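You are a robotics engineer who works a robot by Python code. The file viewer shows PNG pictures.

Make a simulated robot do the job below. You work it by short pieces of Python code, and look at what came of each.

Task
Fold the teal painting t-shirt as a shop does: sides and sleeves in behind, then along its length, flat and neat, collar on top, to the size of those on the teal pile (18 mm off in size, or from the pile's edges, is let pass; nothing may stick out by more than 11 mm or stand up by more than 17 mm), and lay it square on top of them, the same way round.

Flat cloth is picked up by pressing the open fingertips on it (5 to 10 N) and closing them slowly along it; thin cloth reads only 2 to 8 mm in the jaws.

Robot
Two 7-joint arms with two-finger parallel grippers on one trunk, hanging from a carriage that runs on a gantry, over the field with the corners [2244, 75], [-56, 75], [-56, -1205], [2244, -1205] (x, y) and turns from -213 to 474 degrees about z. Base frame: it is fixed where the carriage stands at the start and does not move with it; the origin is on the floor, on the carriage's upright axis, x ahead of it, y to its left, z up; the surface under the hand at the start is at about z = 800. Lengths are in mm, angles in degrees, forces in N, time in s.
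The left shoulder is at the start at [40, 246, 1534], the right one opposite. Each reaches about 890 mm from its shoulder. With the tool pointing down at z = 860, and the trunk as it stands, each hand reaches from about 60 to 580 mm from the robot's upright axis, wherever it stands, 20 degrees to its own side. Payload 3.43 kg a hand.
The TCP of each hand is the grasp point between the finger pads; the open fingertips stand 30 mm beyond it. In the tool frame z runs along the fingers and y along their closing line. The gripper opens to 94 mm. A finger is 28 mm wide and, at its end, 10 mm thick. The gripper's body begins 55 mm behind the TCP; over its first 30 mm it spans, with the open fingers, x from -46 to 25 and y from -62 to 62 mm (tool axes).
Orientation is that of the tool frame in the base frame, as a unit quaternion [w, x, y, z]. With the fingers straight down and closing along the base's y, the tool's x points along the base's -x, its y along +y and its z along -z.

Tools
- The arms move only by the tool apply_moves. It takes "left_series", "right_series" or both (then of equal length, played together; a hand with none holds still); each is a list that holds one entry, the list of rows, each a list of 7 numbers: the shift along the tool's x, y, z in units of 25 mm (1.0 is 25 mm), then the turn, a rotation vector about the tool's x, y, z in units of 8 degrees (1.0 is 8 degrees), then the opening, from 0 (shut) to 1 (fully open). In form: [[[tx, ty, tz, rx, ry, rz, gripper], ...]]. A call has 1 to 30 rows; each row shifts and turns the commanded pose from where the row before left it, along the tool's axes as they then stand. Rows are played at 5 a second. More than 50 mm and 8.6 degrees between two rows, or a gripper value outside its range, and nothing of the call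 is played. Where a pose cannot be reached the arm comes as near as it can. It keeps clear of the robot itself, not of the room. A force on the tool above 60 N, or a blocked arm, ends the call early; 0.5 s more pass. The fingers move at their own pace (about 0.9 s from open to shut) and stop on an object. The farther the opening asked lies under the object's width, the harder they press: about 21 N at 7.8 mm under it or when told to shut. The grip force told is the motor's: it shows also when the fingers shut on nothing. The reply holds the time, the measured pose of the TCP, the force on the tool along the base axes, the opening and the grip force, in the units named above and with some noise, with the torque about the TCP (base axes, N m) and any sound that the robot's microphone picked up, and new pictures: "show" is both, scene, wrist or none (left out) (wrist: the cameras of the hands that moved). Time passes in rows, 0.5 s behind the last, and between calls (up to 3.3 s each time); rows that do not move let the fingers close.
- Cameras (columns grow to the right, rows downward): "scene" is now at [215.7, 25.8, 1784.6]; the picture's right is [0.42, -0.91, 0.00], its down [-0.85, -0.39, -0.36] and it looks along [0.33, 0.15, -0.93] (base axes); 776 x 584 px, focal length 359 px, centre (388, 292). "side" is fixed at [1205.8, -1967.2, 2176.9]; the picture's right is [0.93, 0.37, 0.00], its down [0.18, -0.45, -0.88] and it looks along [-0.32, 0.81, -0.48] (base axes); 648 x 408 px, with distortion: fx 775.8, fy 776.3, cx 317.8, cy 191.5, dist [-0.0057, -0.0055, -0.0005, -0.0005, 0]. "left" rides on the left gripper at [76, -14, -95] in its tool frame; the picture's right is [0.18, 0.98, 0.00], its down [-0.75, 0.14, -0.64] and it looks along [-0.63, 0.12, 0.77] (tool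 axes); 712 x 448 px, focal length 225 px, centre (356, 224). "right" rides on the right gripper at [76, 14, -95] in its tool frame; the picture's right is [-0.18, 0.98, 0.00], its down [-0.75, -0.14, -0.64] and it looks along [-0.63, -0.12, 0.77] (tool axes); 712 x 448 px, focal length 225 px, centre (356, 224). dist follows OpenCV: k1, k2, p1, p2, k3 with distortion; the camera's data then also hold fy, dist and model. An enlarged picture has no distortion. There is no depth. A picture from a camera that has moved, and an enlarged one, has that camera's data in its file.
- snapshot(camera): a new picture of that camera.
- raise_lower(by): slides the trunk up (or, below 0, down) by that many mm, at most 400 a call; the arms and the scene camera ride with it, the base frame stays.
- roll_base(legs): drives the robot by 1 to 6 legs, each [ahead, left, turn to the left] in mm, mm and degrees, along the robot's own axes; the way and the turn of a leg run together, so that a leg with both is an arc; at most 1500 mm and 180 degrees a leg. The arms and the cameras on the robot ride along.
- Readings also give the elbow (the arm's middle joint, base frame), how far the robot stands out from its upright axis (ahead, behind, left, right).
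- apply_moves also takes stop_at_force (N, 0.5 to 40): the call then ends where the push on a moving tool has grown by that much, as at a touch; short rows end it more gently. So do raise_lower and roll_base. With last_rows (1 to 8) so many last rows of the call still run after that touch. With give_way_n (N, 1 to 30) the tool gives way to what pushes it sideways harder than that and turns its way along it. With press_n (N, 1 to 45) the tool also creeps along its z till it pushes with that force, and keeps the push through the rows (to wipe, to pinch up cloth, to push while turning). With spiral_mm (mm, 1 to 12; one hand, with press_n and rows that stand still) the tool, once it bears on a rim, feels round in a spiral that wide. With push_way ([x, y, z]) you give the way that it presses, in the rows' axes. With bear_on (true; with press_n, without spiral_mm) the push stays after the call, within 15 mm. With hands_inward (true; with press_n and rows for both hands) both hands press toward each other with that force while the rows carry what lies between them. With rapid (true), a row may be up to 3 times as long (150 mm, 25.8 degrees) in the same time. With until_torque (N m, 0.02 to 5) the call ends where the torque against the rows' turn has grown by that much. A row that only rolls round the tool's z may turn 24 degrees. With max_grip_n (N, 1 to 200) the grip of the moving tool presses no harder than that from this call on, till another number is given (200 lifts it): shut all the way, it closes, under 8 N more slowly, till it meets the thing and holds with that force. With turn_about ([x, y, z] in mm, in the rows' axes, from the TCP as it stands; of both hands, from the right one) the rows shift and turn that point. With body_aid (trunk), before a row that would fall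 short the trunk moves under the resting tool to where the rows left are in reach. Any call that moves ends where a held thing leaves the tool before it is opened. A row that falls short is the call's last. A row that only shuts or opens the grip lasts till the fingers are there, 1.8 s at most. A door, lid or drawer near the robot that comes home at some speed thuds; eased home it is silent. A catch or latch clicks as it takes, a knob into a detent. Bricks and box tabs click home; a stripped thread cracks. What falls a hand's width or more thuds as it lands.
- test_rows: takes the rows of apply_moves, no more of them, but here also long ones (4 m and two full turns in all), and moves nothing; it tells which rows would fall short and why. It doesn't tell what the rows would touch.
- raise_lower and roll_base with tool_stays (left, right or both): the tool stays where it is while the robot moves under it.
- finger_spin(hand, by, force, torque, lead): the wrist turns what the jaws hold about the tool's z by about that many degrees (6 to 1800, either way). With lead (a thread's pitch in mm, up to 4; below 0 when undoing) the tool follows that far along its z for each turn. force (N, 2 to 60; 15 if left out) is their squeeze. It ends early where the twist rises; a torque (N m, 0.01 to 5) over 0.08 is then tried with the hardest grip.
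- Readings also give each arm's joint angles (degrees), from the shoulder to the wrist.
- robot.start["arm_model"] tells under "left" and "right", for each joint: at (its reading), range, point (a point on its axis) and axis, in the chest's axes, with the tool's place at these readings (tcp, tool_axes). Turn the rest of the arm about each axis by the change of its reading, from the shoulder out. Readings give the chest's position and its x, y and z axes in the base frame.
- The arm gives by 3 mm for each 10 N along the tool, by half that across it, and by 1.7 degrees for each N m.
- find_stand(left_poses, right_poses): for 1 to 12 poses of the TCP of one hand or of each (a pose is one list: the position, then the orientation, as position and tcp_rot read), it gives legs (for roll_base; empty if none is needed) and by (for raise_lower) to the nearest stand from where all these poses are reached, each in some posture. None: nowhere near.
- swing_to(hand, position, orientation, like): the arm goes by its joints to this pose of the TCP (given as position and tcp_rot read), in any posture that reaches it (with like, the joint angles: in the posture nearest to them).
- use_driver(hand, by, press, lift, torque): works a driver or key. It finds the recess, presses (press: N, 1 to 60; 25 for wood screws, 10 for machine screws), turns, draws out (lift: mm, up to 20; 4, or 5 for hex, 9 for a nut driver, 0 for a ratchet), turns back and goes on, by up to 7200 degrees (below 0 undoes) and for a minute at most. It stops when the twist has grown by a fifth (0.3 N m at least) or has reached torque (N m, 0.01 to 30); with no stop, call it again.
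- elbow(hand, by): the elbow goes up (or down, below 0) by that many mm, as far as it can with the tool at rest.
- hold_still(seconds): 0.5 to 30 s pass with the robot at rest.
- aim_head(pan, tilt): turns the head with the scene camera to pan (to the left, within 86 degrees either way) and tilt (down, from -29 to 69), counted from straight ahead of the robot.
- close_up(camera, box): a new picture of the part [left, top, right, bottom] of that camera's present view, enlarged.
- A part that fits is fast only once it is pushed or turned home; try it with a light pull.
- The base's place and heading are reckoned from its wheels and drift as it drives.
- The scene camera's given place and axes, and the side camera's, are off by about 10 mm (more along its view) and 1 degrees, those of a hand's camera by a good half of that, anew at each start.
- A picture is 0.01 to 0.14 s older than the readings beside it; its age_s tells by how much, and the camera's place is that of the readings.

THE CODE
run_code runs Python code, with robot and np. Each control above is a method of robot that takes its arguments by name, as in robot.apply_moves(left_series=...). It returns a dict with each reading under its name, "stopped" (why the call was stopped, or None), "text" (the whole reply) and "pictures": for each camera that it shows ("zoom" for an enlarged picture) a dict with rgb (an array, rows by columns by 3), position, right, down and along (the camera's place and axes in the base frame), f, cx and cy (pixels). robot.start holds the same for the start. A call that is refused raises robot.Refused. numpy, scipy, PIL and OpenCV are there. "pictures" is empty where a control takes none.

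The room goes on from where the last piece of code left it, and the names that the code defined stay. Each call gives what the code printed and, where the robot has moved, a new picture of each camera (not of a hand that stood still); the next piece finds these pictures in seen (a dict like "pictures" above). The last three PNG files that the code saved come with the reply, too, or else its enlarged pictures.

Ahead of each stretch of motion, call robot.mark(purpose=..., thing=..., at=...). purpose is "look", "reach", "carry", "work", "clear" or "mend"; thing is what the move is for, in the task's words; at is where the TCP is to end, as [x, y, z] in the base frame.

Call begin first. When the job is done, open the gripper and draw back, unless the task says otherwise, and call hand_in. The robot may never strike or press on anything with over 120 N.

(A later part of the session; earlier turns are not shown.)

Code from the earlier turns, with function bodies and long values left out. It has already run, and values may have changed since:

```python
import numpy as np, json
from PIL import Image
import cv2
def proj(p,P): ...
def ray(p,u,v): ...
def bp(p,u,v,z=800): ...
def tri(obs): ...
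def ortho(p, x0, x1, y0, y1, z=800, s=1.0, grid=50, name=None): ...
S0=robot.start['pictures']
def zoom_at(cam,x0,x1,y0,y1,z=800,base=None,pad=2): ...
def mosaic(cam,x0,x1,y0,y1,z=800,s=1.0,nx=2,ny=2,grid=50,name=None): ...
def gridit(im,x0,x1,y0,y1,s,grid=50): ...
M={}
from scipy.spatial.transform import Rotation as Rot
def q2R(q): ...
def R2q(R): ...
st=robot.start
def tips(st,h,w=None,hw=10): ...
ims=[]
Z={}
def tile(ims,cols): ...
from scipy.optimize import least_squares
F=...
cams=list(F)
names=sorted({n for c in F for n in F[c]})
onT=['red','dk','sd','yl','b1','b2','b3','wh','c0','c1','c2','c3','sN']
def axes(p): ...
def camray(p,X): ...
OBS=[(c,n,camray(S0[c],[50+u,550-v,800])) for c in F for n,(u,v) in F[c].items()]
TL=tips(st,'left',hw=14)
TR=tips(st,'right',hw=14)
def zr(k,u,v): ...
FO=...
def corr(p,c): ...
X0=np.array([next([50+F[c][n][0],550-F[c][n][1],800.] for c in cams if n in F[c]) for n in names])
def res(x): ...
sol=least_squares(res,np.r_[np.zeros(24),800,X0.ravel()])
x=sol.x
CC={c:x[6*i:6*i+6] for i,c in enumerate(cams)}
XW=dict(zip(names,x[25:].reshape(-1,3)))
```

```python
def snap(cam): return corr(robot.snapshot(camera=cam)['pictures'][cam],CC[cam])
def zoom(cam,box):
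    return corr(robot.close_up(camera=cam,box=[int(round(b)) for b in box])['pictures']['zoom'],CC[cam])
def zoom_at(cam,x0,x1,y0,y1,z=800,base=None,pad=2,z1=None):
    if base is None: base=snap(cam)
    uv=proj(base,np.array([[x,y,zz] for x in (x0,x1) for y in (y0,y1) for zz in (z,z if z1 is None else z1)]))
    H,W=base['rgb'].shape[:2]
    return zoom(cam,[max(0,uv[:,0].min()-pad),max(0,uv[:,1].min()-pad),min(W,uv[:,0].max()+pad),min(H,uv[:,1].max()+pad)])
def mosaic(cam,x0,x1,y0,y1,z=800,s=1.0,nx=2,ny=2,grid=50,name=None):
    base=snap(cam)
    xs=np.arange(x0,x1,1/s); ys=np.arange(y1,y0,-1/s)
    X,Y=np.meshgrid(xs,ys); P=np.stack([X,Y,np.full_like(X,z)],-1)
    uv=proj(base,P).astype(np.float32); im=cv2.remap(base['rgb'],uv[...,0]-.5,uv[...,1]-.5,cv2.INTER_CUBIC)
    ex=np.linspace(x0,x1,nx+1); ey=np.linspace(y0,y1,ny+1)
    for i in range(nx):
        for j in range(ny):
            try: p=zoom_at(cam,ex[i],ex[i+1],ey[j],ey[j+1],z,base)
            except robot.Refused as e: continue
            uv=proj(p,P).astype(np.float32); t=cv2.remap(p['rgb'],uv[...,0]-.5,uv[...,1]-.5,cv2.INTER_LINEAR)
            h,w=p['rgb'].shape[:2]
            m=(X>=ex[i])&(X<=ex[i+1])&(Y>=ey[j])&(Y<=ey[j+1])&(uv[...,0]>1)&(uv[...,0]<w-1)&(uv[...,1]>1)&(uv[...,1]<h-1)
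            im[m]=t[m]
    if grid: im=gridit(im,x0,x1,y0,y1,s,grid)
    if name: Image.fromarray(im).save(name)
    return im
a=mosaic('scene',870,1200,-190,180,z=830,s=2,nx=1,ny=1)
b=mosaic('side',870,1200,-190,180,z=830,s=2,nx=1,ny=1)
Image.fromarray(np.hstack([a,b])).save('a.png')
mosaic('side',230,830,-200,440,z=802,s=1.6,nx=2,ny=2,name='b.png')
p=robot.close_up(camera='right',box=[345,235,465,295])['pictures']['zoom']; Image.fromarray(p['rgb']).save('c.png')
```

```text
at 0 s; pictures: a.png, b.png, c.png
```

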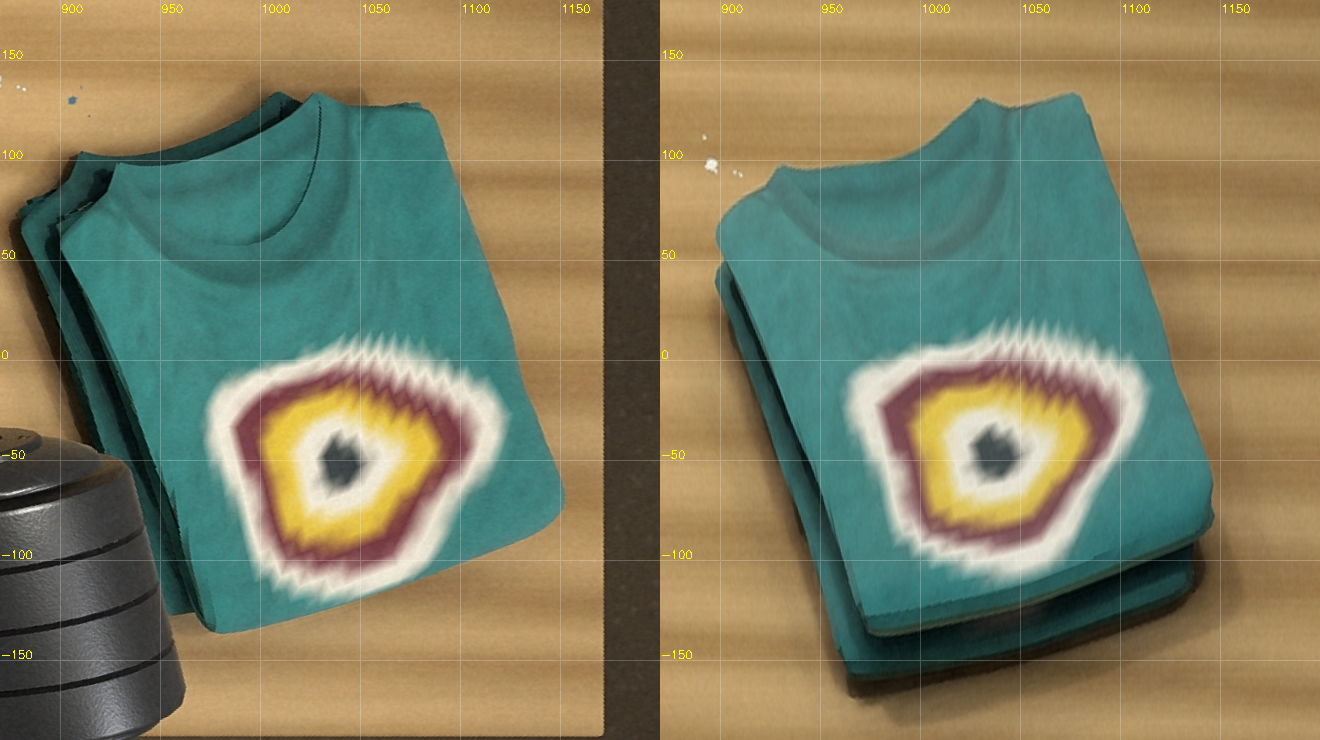

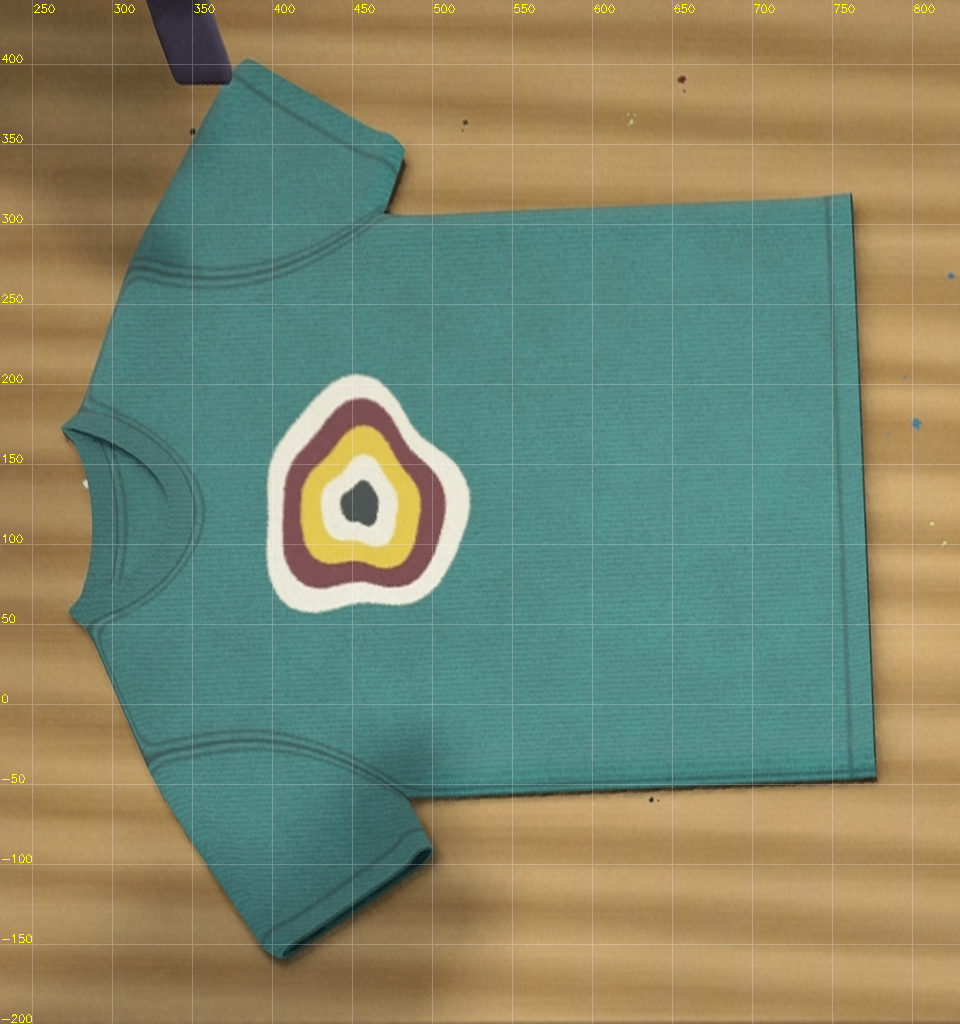

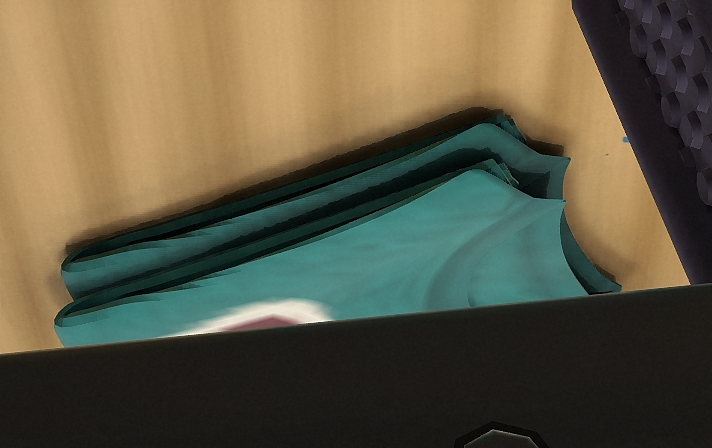

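```python
sc=corr(S0['scene'],CC['scene']); rc=corr(S0['right'],CC['right']); sd=corr(S0['side'],CC['side'])
print('leg tip',bp(sc,698,436,0),bp(rc,154,162,0),bp(rc,67,179,0))
print('wall base',bp(sc,470,62,0),bp(sc,437,118,0),bp(sd,180,300,0),bp(sd,600,398,0))
print('cabinet',bp(sc,582,173,0),bp(sc,776,235,0),bp(sc,694,27,900))
AM=robot.start['arm_model']
def fk(h,q):
    m=AM[h]; R=np.eye(3); t=np.zeros(3); pts=[]
    for i in range(7):
        a=np.array(m['axis'][i]);a=a/np.linalg.norm(a);p=np.array(m['point'][i]); pts.append(R@p+t)
        Ri=Rot.from_rotvec(a*np.radians(q[i]-m['at'][i])).as_matrix()
        t=R@(p-Ri@p)+t; R=R@Ri
    return R@np.array(m['tcp'])+t, R@np.array(m['tool_axes']).T, pts
def Rz(a): return Rot.from_euler('z',a,degrees=True).as_matrix()
def Rx(a): return Rot.from_euler('x',a,degrees=True).as_matrix()
def Ry(a): return Rot.from_euler('y',a,degrees=True).as_matrix()
def ik(h,P,R,stand,q0=None):
    x,y,hd,zc=stand; Pc=Rz(hd).T@(np.array(P,float)-[x,y,zc]); Rc=Rz(hd).T@R
    rg=np.array(AM[h]['range']); q0=np.array(AM[h]['at'] if q0 is None else q0,float); q0=np.clip(q0,rg[:,0]+3,rg[:,1]-3)
    def f(q):
        p,r,_=fk(h,q); return np.r_[p-Pc,Rot.from_matrix(r@Rc.T).as_rotvec()*300,(q-q0)*0.01,0.01*q[[1,2,4]]]
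    s=least_squares(f,q0,bounds=(rg[:,0]+2,rg[:,1]-2)); e=np.linalg.norm(s.fun[:6])
    el=Rz(hd)@fk(h,s.x)[2][3]+[x,y,zc]
    return s.x,e,el
D0=np.diag([-1.,1,-1])  # down, camera on the -x side
O=np.array([270.3,116.4]); U=np.array([0.9992,0.0398]); V=np.array([-0.0398,0.9992])
def sh(u,v): return O+u*U+v*V
print(sh(48,97),sh(481,97))
RL=Rz(2.3)@D0; RR=Rz(182.3)@D0
def tcp(tip,R): return np.array(tip,float)-30*R[:,2]
for stand in [(470,-300,90,1534),(470,-300,90,1470),(470,-330,90,1450)]:
    print(stand)
    for h,R0,xs,p0 in(('left',D0,180,sh(48,97)),('right',Rz(180)@D0,612,sh(481,97))):
        q=None
        for tip,tl in (([*p0,801],0),([xs,240,1185],40),([xs,60,950],45),([xs,-115,820],50)):
            R=Rx(tl)@R0; q,e,el=ik(h,tcp(tip,R),R,stand,q); print(' ',h,np.round(tip),tl,q.round(0),round(e,1),el.round(0))
print(robot.find_stand(left_poses=[list(tcp([*sh(48,97),801],RL))+R2q(RL)],right_poses=[list(tcp([*sh(481,97),801],RR))+R2q(RR)]))
p=robot.close_up(camera='right',box=[0,100,240,440])['pictures']['zoom']; Image.fromarray(p['rgb']).save('c.png')
```

```text
leg tip [  797.36519922 -1287.41610875     0.        ] [  791.99399626 -1283.02605488     0.        ] [  795.29057187 -1889.78470346     0.        ]
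wall base [2649.75903987  512.29666163    0.        ] [2069.81750574  526.38728802    0.        ] [-425.94672344  481.65087044    0.        ] [1418.51836184  520.71781679    0.        ]
cabinet [2038.91971524 -437.77270639    0.        ] [ 2082.70068216 -1542.65602583     0.        ] [1934.06362273 -412.36514767  900.        ]
[314.401  215.2328] [747.0546 232.4662]
(470, -300, 90, 1534)
  left [314. 215. 801.] 0 [ 37.  -7.  -9.  10.  -0. -48. -79.] 2.1 [ 267.  -31. 1286.]
  left [ 180  240 1185] 40 [   2.   -9.   13.  120.   -6.  -81. -100.] 0.0 [ 272. -216. 1200.]
  left [180  60 950] 45 [-34.  -4.  12. 108. -12. -28. -90.] 0.0 [ 242. -426. 1238.]
  left [ 180 -115  820] 50 [-44.   1.   8.  80.  -8.  13. -91.] 0.0 [ 217. -472. 1268.]
  right [747. 232. 801.] 0 [ 38.   2.   3.  10.  -0. -48. -93.] 8.3 [ 731.  -25. 1288.]
  right [ 612  240 1185] 40 [ 44.  34. -53. 112. -82. -66.  48.] 0.1 [ 884.  -40. 1336.]
  right [612  60 950] 45 [  68.   12. -145.  105.  -34.  -79.   87.] 14.9 [ 768.   42. 1386.]
  right [ 612 -115  820] 50 [  28.   -1. -145.   69.  -82. -100.  139.] 33.9 [ 690. -126. 1223.]
(470, -300, 90, 1470)
  left [314. 215. 801.] 0 [ 22.  -0. -14.  49. -15. -70. -63.] 0.0 [ 233. -104. 1168.]
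  left [ 180  240 1185] 40 [  8.  -9.  13. 125.  -8. -92. -98.] 0.0 [ 269. -181. 1142.]
  left [180  60 950] 45 [-38.  -4.  12. 120. -15. -37. -87.] 0.0 [ 241. -442. 1183.]
  left [ 180 -115  820] 50 [-53.  -0.   8.  97.  -8.   6. -89.] 0.0 [ 221. -511. 1240.]
  right [747. 232. 801.] 0 [ 26.   9.  -7.  43. -28. -66. -62.] 0.0 [ 764.  -83. 1183.]
  right [ 612  240 1185] 40 [ 12.   8. -18. 122. -18. -94. -53.] 0.0 [ 756. -159. 1148.]
  right [612  60 950] 45 [ -36.   -1.  -22.  118.   27.  -35. -103.] 0.0 [ 699. -433. 1178.]
  right [ 612 -115  820] 50 [-52.  -4. -15.  95.  14.   7. -95.] 0.0 [ 686. -505. 1236.]
(470, -330, 90, 1450)
  left [314. 215. 801.] 0 [ 27.  -1. -13.  45. -15. -71. -64.] 0.0 [ 238. -107. 1163.]
  left [ 180  240 1185] 40 [ 14.  -7.  13. 120.  -9. -94. -95.] 0.0 [ 257. -176. 1131.]
  left [180  60 950] 45 [-33.  -4.  12. 121. -15. -42. -86.] 0.0 [ 239. -448. 1149.]
  left [ 180 -115  820] 50 [-52.  -0.   8. 102.  -8.   0. -89.] 0.0 [ 222. -537. 1216.]
  right [747. 232. 801.] 0 [ 32.   8.  -6.  37. -26. -67. -65.] 0.0 [ 759.  -86. 1181.]
  right [ 612  240 1185] 40 [ 18.   5. -16. 118. -16. -95. -57.] 0.0 [ 739. -159. 1137.]
  right [612  60 950] 45 [ -31.   -1.  -23.  118.   29.  -40. -105.] 0.0 [ 699. -437. 1144.]
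  right [ 612 -115  820] 50 [-50.  -3. -16.  99.  15.   1. -96.] 0.0 [ 689. -531. 1212.]
{'stopped': None, 'text': 'legs: [[225.0, 72.1, 0.0], [0.0, 0.0, 30.0]]\nby: -300.0', 'legs': [[225.0, 72.1, 0.0], [0.0, 0.0, 30.0]], 'by': -300.0, 'pictures': {}}
at 0 s; pictures: scene, side, c.png
```

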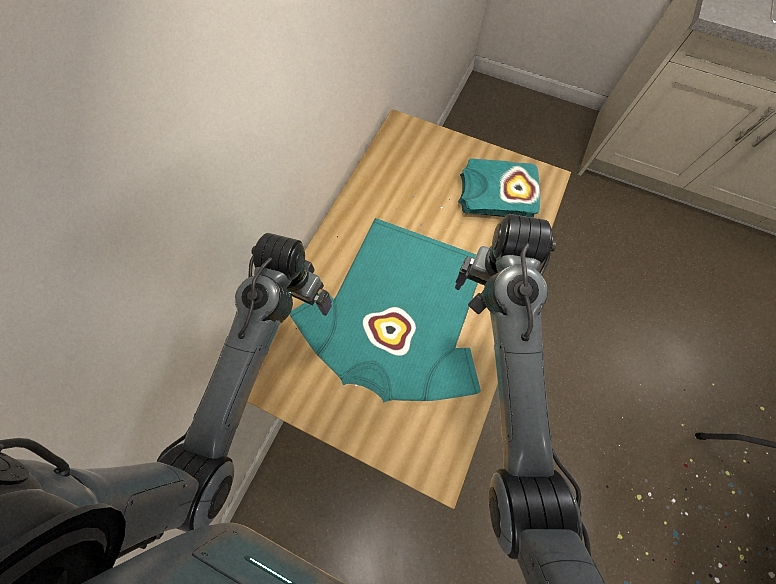

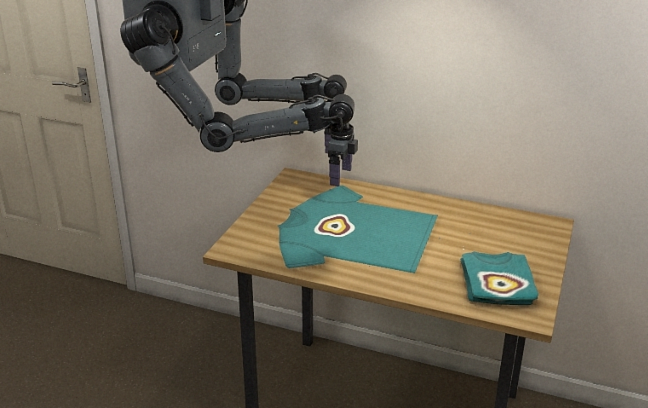

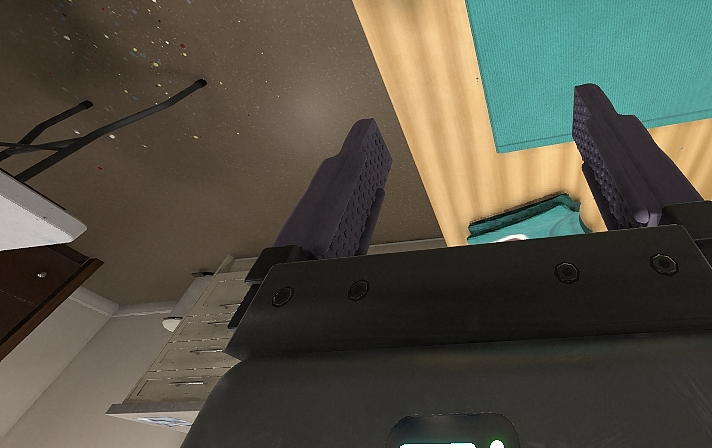

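```python
from scipy.spatial.transform import Slerp
from scipy.interpolate import PchipInterpolator, CubicSpline
LAST=dict(robot.start)
def upd(r,show=True):
    for k,v in r.items():
        if k not in('pictures',): LAST[k]=v
    if show:
        print('stopped:',r.get('stopped'),'| base',r.get('robot x, y, heading'),'chest',r.get('chest position'))
        for h in('left','right'):
            if h+'_position' in r:
                R=q2R(r[h+'_tcp_rot']);p=np.array(r[h+'_position'])
                print(' ',h,'tip',(p+30*R[:,2]).round(1),'z',R[:,2].round(2),'y',R[:,1].round(2),'F',r[h+'_wrist_force'],'w',r[h+'_grip_width'],'gf',r[h+'_finger_force'],'q',r[h+'_joint angles'],'el',r[h+'_elbow'])
    return r
def cur(h):
    R=q2R(LAST[h+'_tcp_rot']); return np.array(LAST[h+'_position'],float)+30*R[:,2],R
def to_rows(h,poses,start=None):
    # poses: list of (tip, R, opening in mm)
    t0,R0=cur(h) if start is None else start; p0=tcp(t0,R0); rows=[]
    for tip,R,w in poses:
        p=tcp(tip,R); t=R0.T@(p-p0); rv=np.degrees(Rot.from_matrix(R0.T@R).as_rotvec())
        assert np.linalg.norm(t)<=50 and np.linalg.norm(rv)<=8.6,(np.linalg.norm(t),np.linalg.norm(rv))
        rows.append([*map(float,t/25),*map(float,rv/8),float(np.clip(w/94,0,1))]); p0,R0=p,R
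    return rows
def ease(n,a=0.25):
    # trapezoid timing, 0..1 in n steps
    t=(np.arange(n)+.5)/n; v=np.minimum(1,np.minimum(t,1-t)/a); s=np.cumsum(v); return s/s[-1]
def path(keys,n,a=0.2):
    # keys: (s, tip, R, w); smooth path through them
    ss=np.array([k[0] for k in keys],float); ss=(ss-ss[0])/(ss[-1]-ss[0])
    P=PchipInterpolator(ss,np.array([k[1] for k in keys],float)); S=Slerp(ss,Rot.from_matrix(np.array([k[2] for k in keys]))); W=np.array([k[3] for k in keys],float)
    return [(P(s),S(min(s,1)).as_matrix(),float(np.interp(s,ss,W))) for s in ease(n,a)]
def play(L=None,Rr=None,test=False,**kw):
    a={}
    if L is not None: a['left_series']=[to_rows('left',L)]
    if Rr is not None: a['right_series']=[to_rows('right',Rr)]
    if test: print(robot.test_rows(**a)['text']); return
    return upd(robot.apply_moves(**a,**kw))
def leg_to(x,y,hd):
    x0,y0,h0=LAST['robot x, y, heading']; d=Rz(h0).T@np.array([x-x0,y-y0,0]); th=np.radians(hd-h0)
    if abs(th)<1e-3: return [float(d[0]),float(d[1]),0.]
    A=np.array([[np.sin(th),-(1-np.cos(th))],[1-np.cos(th),np.sin(th)]])/th
    al=np.linalg.solve(A,d[:2]); return [float(al[0]),float(al[1]),float(hd-h0)]
lg=leg_to(470,-320,90); print(lg)
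robot.mark(purpose='reach',thing='teal painting t-shirt',at=[314,215,831])
r=upd(robot.roll_base(legs=[lg]))
```

```text
[116.64985630183577, -619.0969893634258, 90.1]
stopped: None | base [468.7, -303.2, 92.4] chest [466.9, -302.3, 1533.5]
  left tip [ 148.2   71.4 1005.4] z [ 0. -0. -1.] y [-1.   -0.04  0.  ] F [-0.4, 1.3, 0.5] w 93.9 gf 0.1 q [-6.9, -0.9, 8.9, 107.0, 1.3, -100.1, -10.2] el [220.0, -282.0, 1193.0]
  right tip [ 490.5  231.9 1087.6] z [ 0. -0. -1.] y [-1.   -0.04  0.  ] F [-0.2, 0.4, 1.0] w 93.9 gf 0.0 q [24.8, -8.2, -24.1, 79.2, 11.4, -105.4, 14.1] el [644.0, -89.0, 1243.0]
at 4 s; pictures: scene, right, left, side
```

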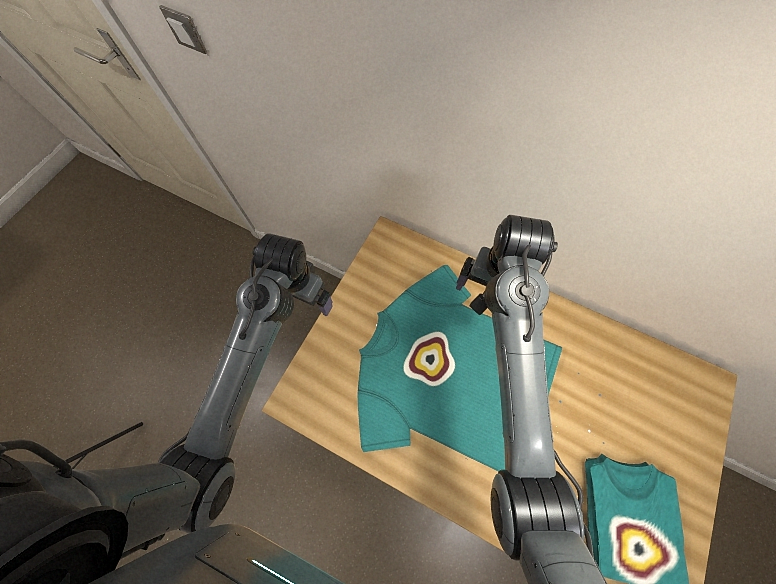

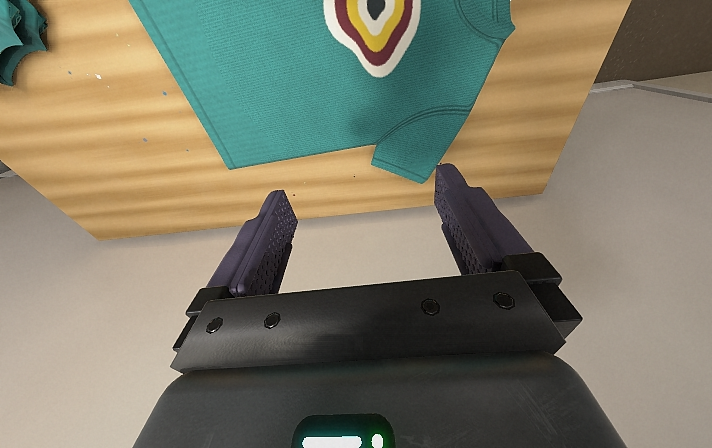

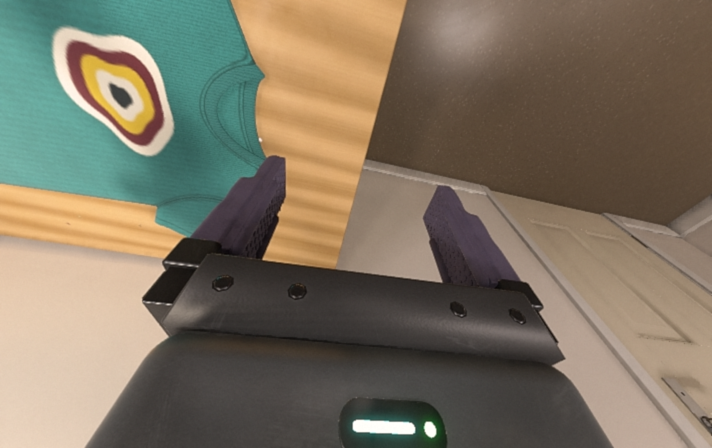

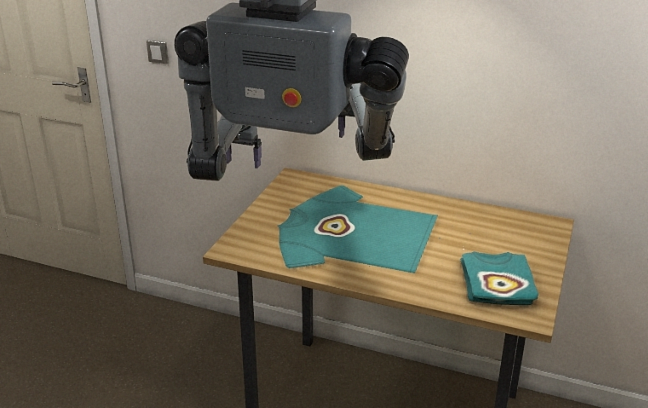

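```python
mosaic('scene',50,1250,-250,550,z=799,s=1.0,nx=4,ny=3,name='a.png')
mosaic('right',50,1250,-250,550,z=799,s=1.0,nx=4,ny=3,name='b.png')
mosaic('left',50,850,-250,550,z=799,s=1.0,nx=3,ny=3,name='c.png');
```

```text
at 4 s; pictures: a.png, b.png, c.png
```

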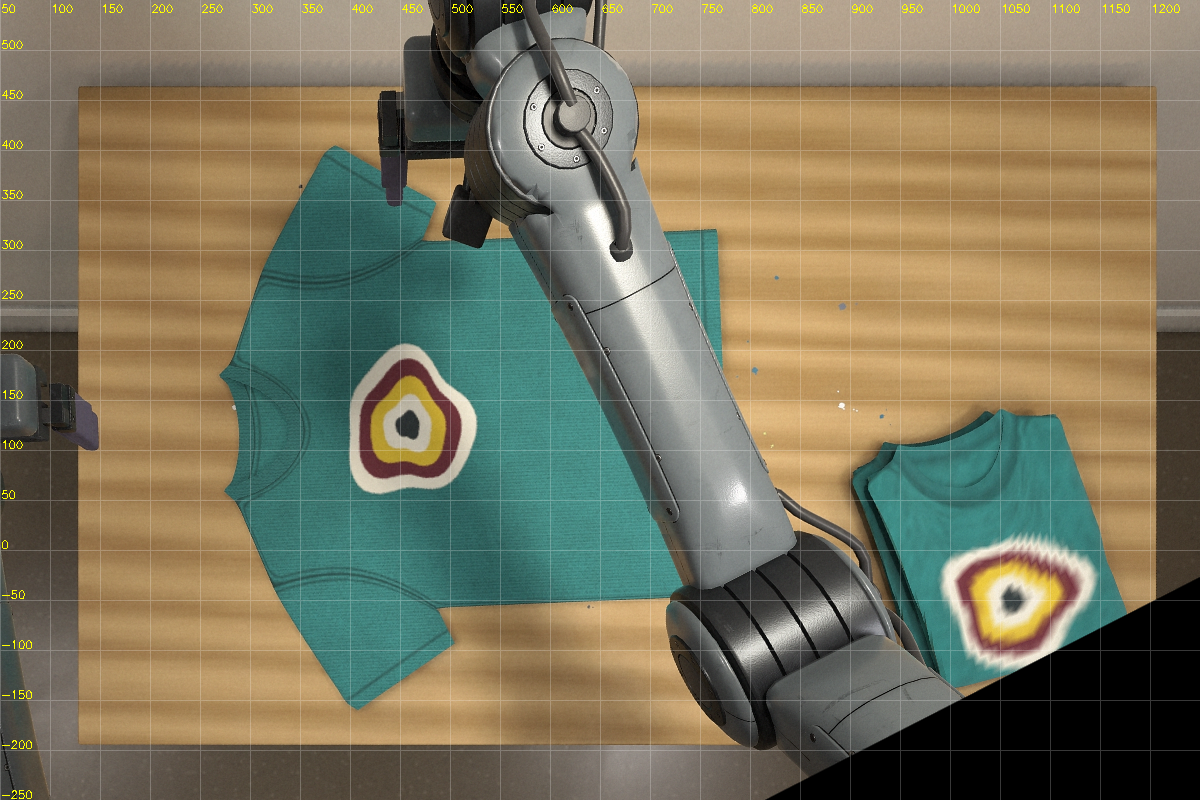

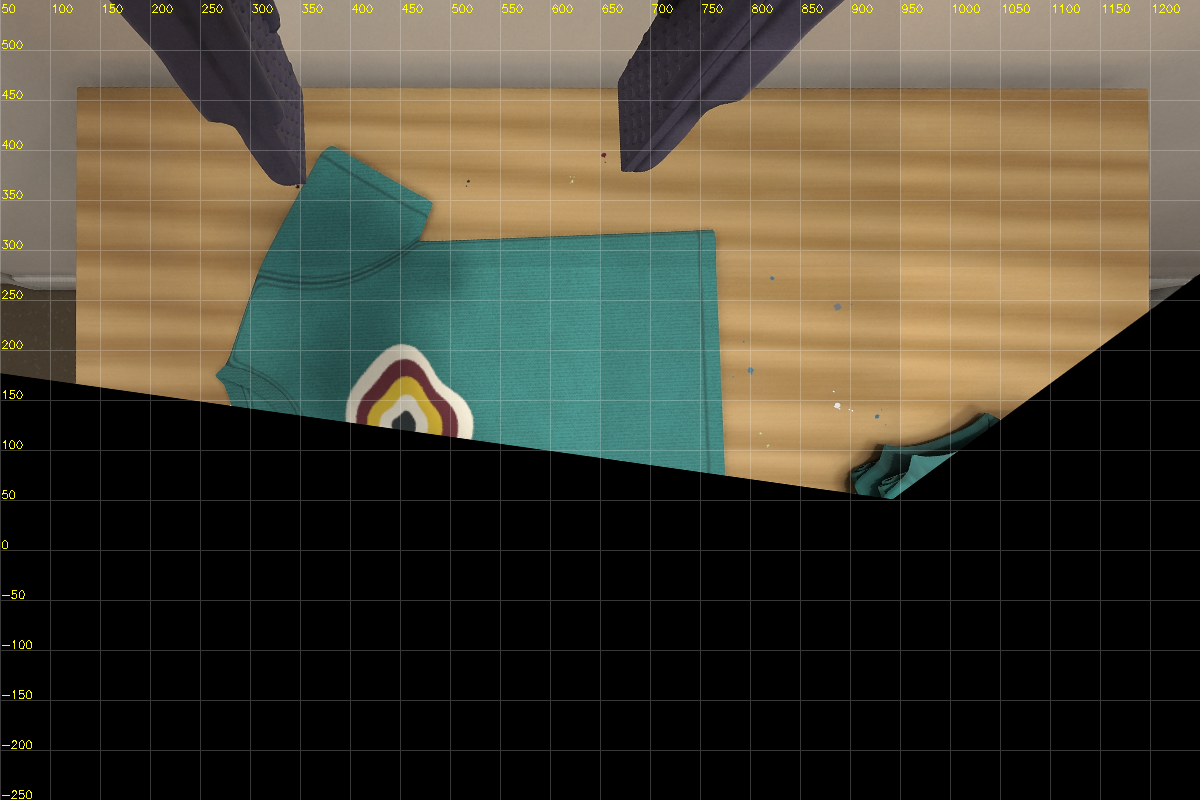

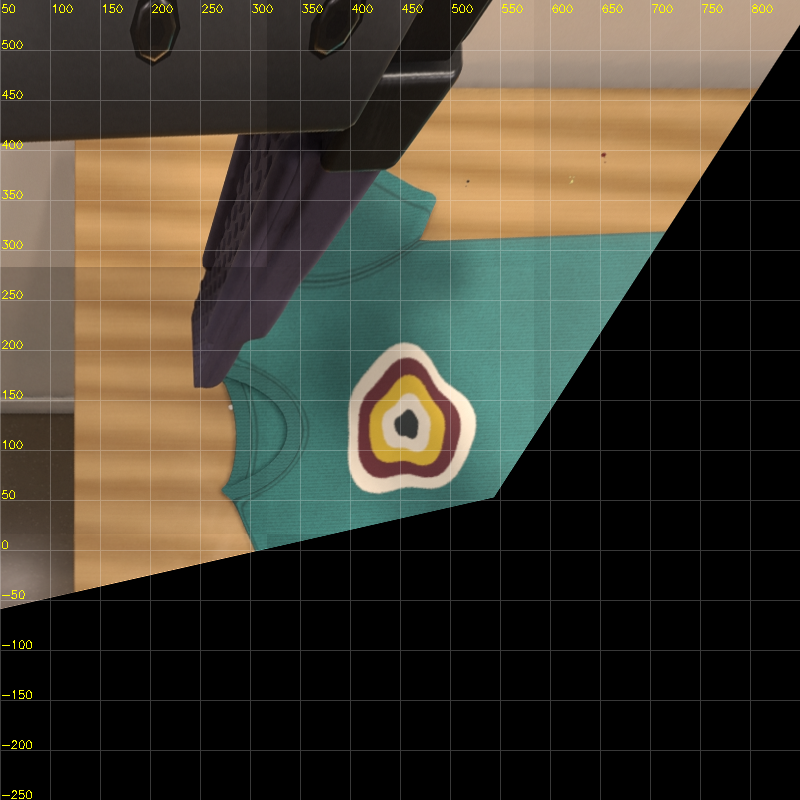

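```python
robot.mark(purpose='reach',thing='teal painting t-shirt',at=[314,215,831])
r=upd(robot.raise_lower(by=-75))
gL=sh(47,97); gR=sh(482,97)
def approach(h,tip,R,w,n,above=50,lift=0):
    t0,R0=cur(h); w0=LAST[h+'_grip_width']; tip=np.array(tip,float)
    Rm=Slerp([0,1],Rot.from_matrix([R0,R]))(0.9).as_matrix()
    mid=tip+(t0-tip)*np.array([.12,.12,0])+[0,0,above]
    return path([(0,t0,R0,w0),(0.8,mid,Rm,w),(1,tip,R,w)],n)
L=approach('left',[*gL,818],RL,54,18,above=40); Rr=approach('right',[*gR,818],RR,54,18,above=50)
play(L,Rr,test=True)
```

```text
stopped: None | base [468.8, -303.2, 92.4] chest [467.0, -302.3, 1458.6]
  left tip [148.5  71.6 931. ] z [ 0. -0. -1.] y [-1.   -0.04  0.  ] F [0.5, -0.6, -0.5] w 93.9 gf 0.1 q [-6.9, -0.8, 8.8, 107.0, 1.5, -100.1, -10.3] el [220.0, -282.0, 1119.0]
  right tip [ 490.5  232.2 1013.3] z [-0.  0. -1.] y [-1.   -0.04 -0.  ] F [0.3, 0.1, 1.7] w 93.9 gf 0.0 q [24.9, -8.3, -23.9, 79.3, 11.0, -105.5, 14.5] el [644.0, -89.0, 1168.0]
every row is in reach
at 6 s; pictures: scene, right, left, side
```

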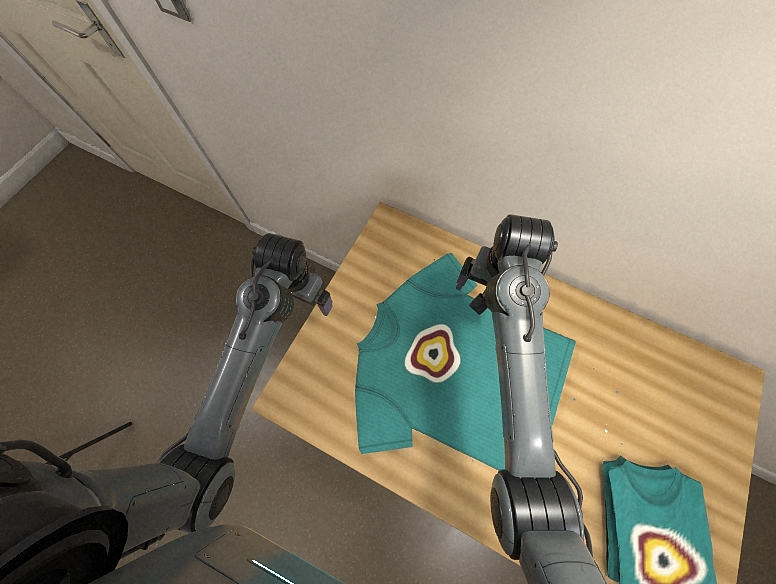

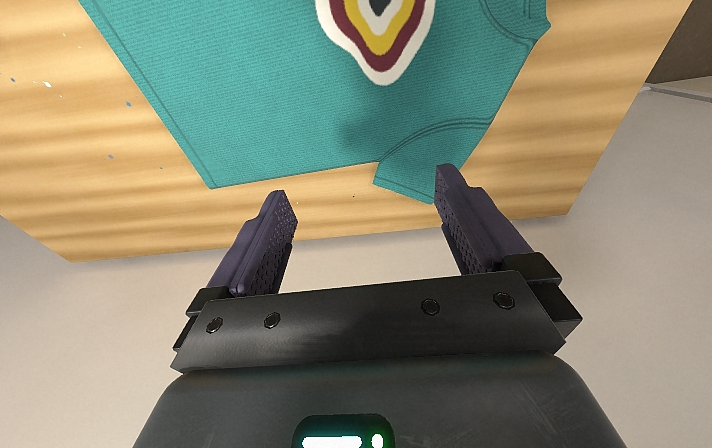

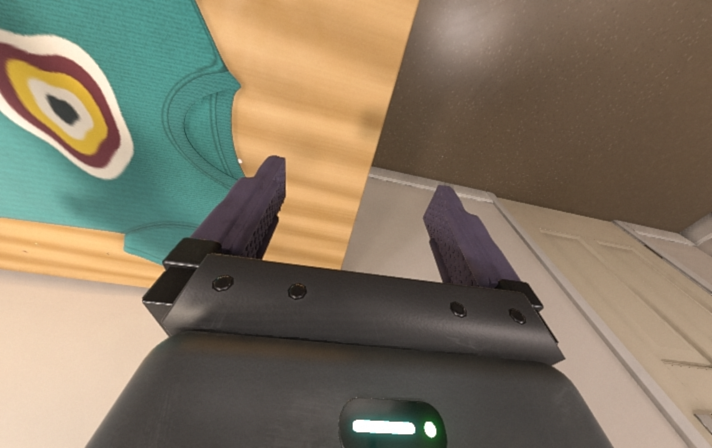

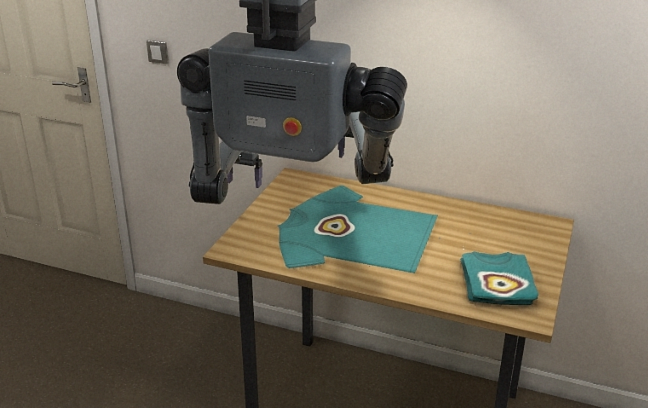

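```python
L=approach('left',[*gL,810],RL,54,18,above=45); Rr=approach('right',[*gR,810],RR,54,18,above=55)
r=play(L,Rr)
```

```text
stopped: None | base [468.8, -303.2, 92.4] chest [467.1, -302.3, 1458.4]
  left tip [313.7 215.1 809.3] z [ 0.   -0.01 -1.  ] y [-0.04  1.   -0.01] F [-1.2, 0.0, 2.0] w 54.9 gf 0.1 q [25.1, 0.0, -17.3, 49.2, -24.5, -72.0, -50.8] el [222.0, -101.0, 1164.0]
  right tip [748.2 232.  809.5] z [-0.01 -0.   -1.  ] y [ 0.04 -1.   -0.  ] F [-0.4, 0.4, 1.0] w 54.9 gf 0.1 q [30.3, 18.3, -19.9, 43.3, -52.3, -57.0, -33.3] el [800.0, -59.0, 1193.0]
at 11 s; pictures: scene, right, left, side
```

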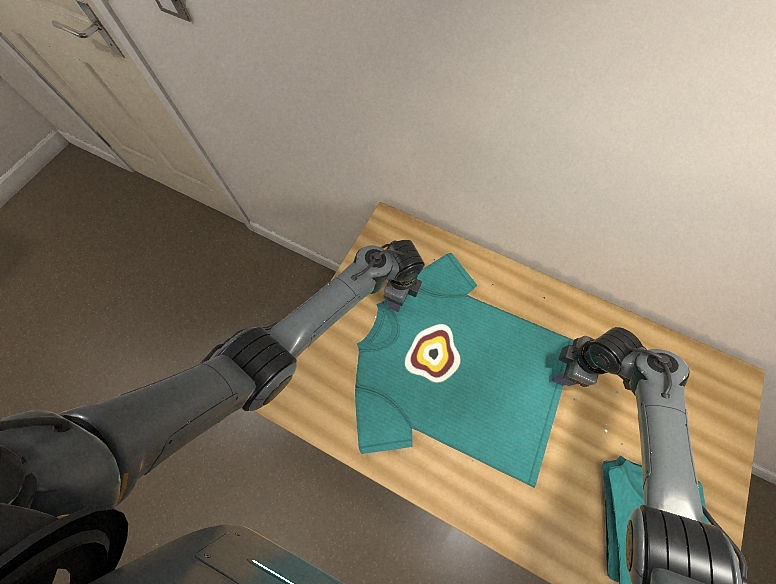

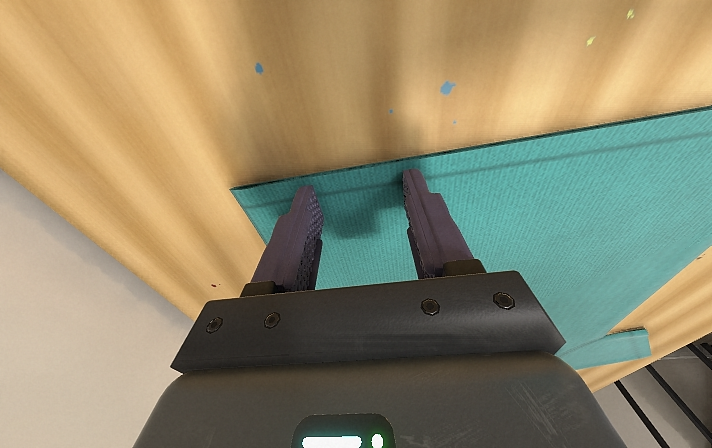

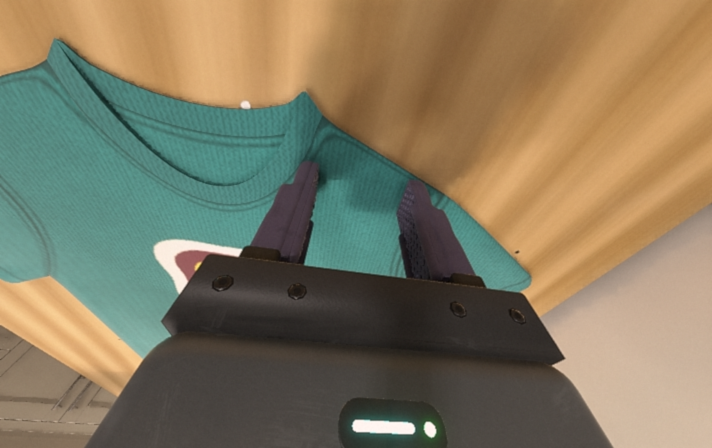

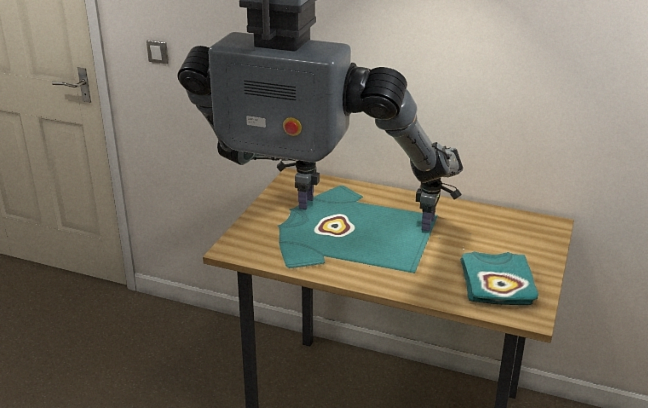

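```python
pr=corr(seen['right'],CC['right']); pl=corr(seen['left'],CC['left'])
print('hem corner',bp(pr,230,189,802),'collar tips',bp(pl,304,92,801),bp(pl,55,39,801))
def pinch_rows(w0,n0=6,n=9,n1=3):
    return [[0,0,0,0,0,0,w0/94]]*n0+[[0,0,0,0,0,0,float(w0/94*(1-(i+1)/n))] for i in range(n)]+[[0,0,0,0,0,0,0]]*n1
robot.mark(purpose='reach',thing='teal painting t-shirt',at=[314,215,830])
rows=pinch_rows(54)
r=upd(robot.apply_moves(left_series=[rows],right_series=[rows],press_n=7)); print(r['text'])
for h,nm in(('left','a.png'),('right','b.png')):
    Image.fromarray(zoom(h,[240,90,480,270])['rgb']).save(nm)
```

```text
hem corner [760.8177638 318.6233423 802.       ] collar tips [267.90941617 173.86620425 801.        ] [272.38701318  59.50425243 801.        ]
stopped: None | base [468.8, -303.3, 92.4] chest [467.2, -301.9, 1458.5]
  left tip [314.3 217.  802.5] z [ 0. -0. -1.] y [-0.04  1.   -0.  ] F [0.4, 0.3, 6.9] w 5.9 gf 4.1 q [25.9, 0.0, -18.1, 46.8, -23.7, -70.2, -51.1] el [222.0, -97.0, 1167.0]
  right tip [747.9 233.7 802.9] z [-0. -0. -1.] y [ 0.05 -1.    0.  ] F [-0.6, 0.7, 7.2] w 6.8 gf 4.3 q [31.2, 17.8, -21.2, 40.8, -50.4, -55.6, -35.1] el [797.0, -55.0, 1195.0]
time_s: 23.7
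left_position: [314.2, 217.1, 832.5]
left_tcp_rot: [0.001, -0.02, 1.0, -0.001]
left_wrist_force: [0.4, 0.3, 6.9]
left_mean force: [-0.32, -0.06, 6.4]
left_wrist_torque: [-0.08, 0.03, 0.12]
left_grip_width: 5.9
left_finger_force: 4.1
left_joint angles: [25.9, 0.0, -18.1, 46.8, -23.7, -70.2, -51.1]
left_elbow: [222.0, -97.0, 1167.0]
right_position: [748.0, 233.8, 832.9]
right_tcp_rot: [0.001, 1.0, 0.023, -0.002]
right_wrist_force: [-0.6, 0.7, 7.2]
right_mean force: [-0.19, 0.33, 6.42]
right_wrist_torque: [-0.08, 0.0, 0.05]
right_grip_width: 6.8
right_finger_force: 4.3
right_joint angles: [31.2, 17.8, -21.2, 40.8, -50.4, -55.6, -35.1]
right_elbow: [797.0, -55.0, 1195.0]
left joints allow a turn about the tool's z of: [230.0, -120.0]
right joints allow a turn about the tool's z of: [360.0, -220.0]
trunk travel left (down, up): [-692.0, 89.0]
robot x, y, heading: [468.8, -303.3, 92.4]
stands out: [580.0, 90.0, 310.0, 420.0]
chest position: [467.2, -301.9, 1458.5]
chest axes: [[-0.0397, 0.9992, 0.0006], [-0.9992, -0.0397, -0.0003], [-0.0002, -0.0006, 1.0]]
head pan, tilt: [24.9, 68.8]
at 24 s; pictures: scene, right, left, side, a.png, b.png
```

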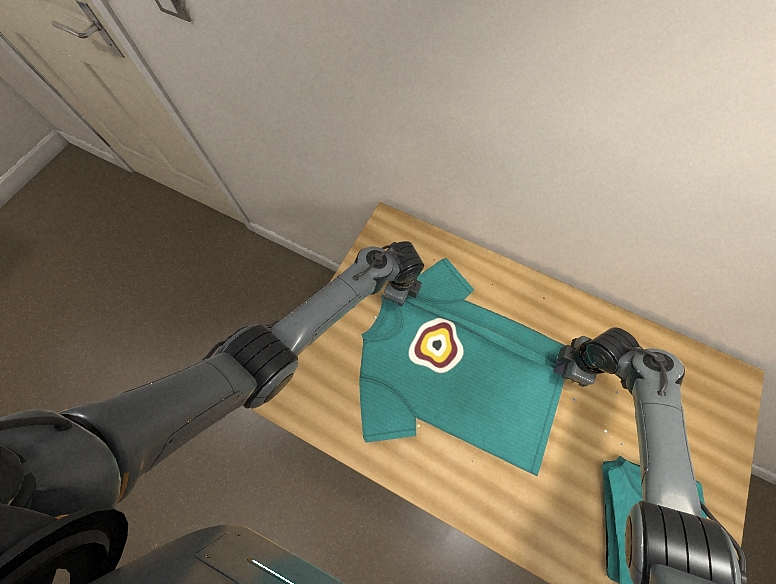

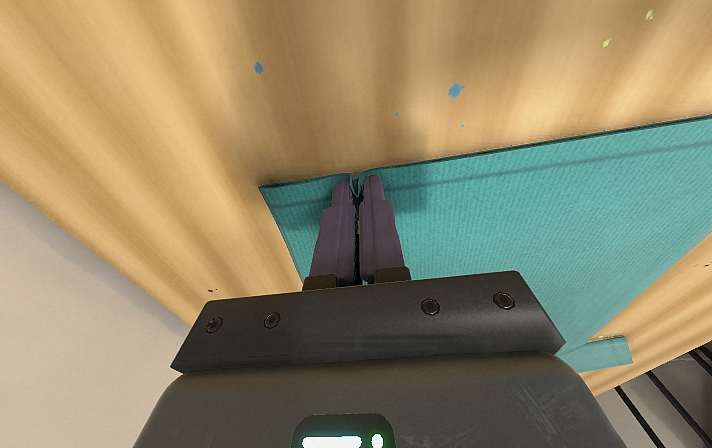

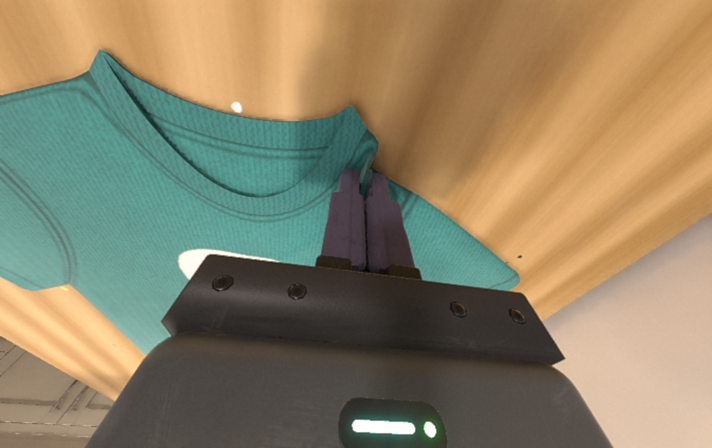

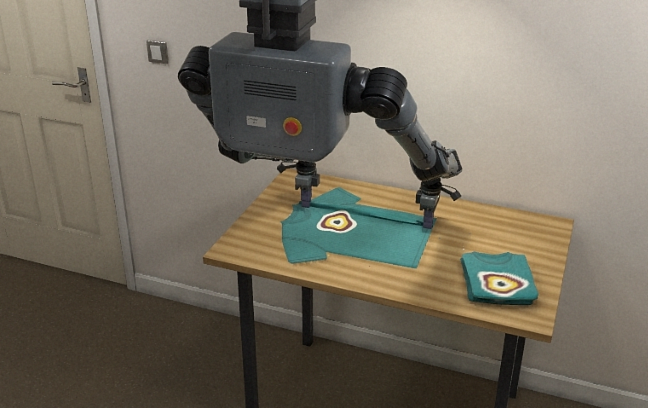

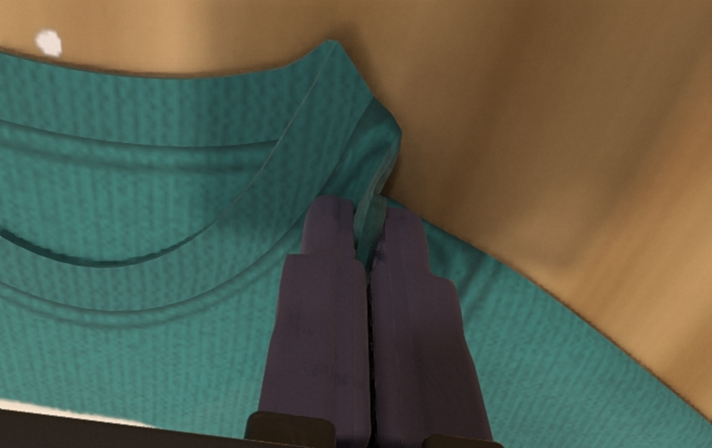

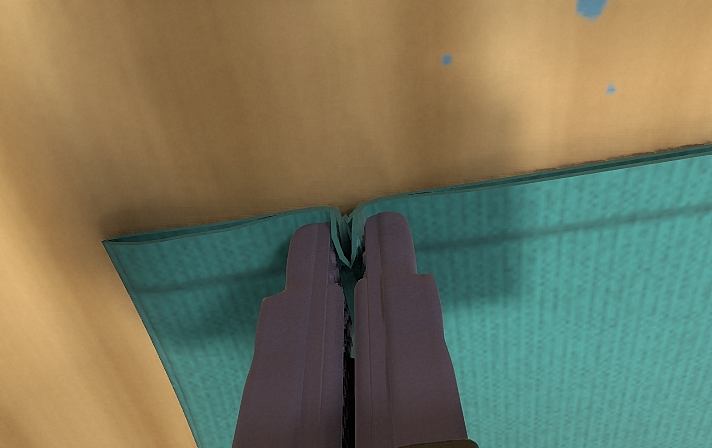

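```python
Image.fromarray(zoom('right',[320,150,400,210])['rgb']).save('a.png')
tl0,RL0=cur('left'); tr0,RR0=cur('right'); span=np.linalg.norm(tr0-tl0); mid0=(tl0+tr0)/2; print(span)
DL=D0; DR=Rz(180)@D0
def pair(mid,yaw,tilt,sp):
    d=Rz(yaw)@np.array([sp/2,0,0]); return (np.array(mid,float)-d,Rz(yaw)@Rx(tilt)@DL),(np.array(mid,float)+d,Rz(yaw)@Rx(tilt)@DR)
def pairpath(keys,n,w=0,a=0.2):
    KL=[(0,*cur('left'),w)];KR=[(0,*cur('right'),w)]
    for s,mid,yaw,tilt,sp in keys:
        l,r_=pair(mid,yaw,tilt,sp); KL.append((s,*l,w)); KR.append((s,*r_,w))
    return path(KL,n,a),path(KR,n,a)
XM=398
L,Rr=pairpath([(0.2,mid0+[-3,-6,75],2.2,6,span+1),(0.6,[480,222,1040],1.2,24,span+1.5),(1,[XM,255,1185],0,40,span+1.5)],22)
play(L,Rr,test=True)
robot.mark(purpose='work',thing='teal painting t-shirt',at=[float(v) for v in tcp(L[-1][0],L[-1][1])])
r=play(L,Rr)
p=snap('scene'); Image.fromarray(zoom_at('scene',100,700,200,330,z=800,z1=1200)['rgb']).save('b.png')
Image.fromarray(zoom_at('side',100,700,200,330,z=800,z1=1200)['rgb']).save('c.png')
```

```text
433.94176448038496
every row is in reach
stopped: None | base [468.8, -303.3, 92.4] chest [467.2, -302.3, 1458.6]
  left tip [ 180.2  252.6 1182. ] z [ 0.    0.65 -0.76] y [-0.    0.76  0.65] F [-0.9, 0.5, -2.1] w 5.3 gf 3.2 q [12.0, -7.7, 10.2, 120.9, -10.8, -92.2, -93.5] el [255.0, -171.0, 1136.0]
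  right tip [ 615.2  254.1 1181.6] z [ 0.01  0.64 -0.77] y [-0.   -0.77 -0.64] F [0.3, 0.5, -1.8] w 6.5 gf 4.2 q [79.9, 40.8, -83.3, 116.7, -83.2, -45.5, 73.5] el [898.0, 28.0, 1414.0]
at 29 s; pictures: scene, right, left, side, a.png, b.png, c.png
```

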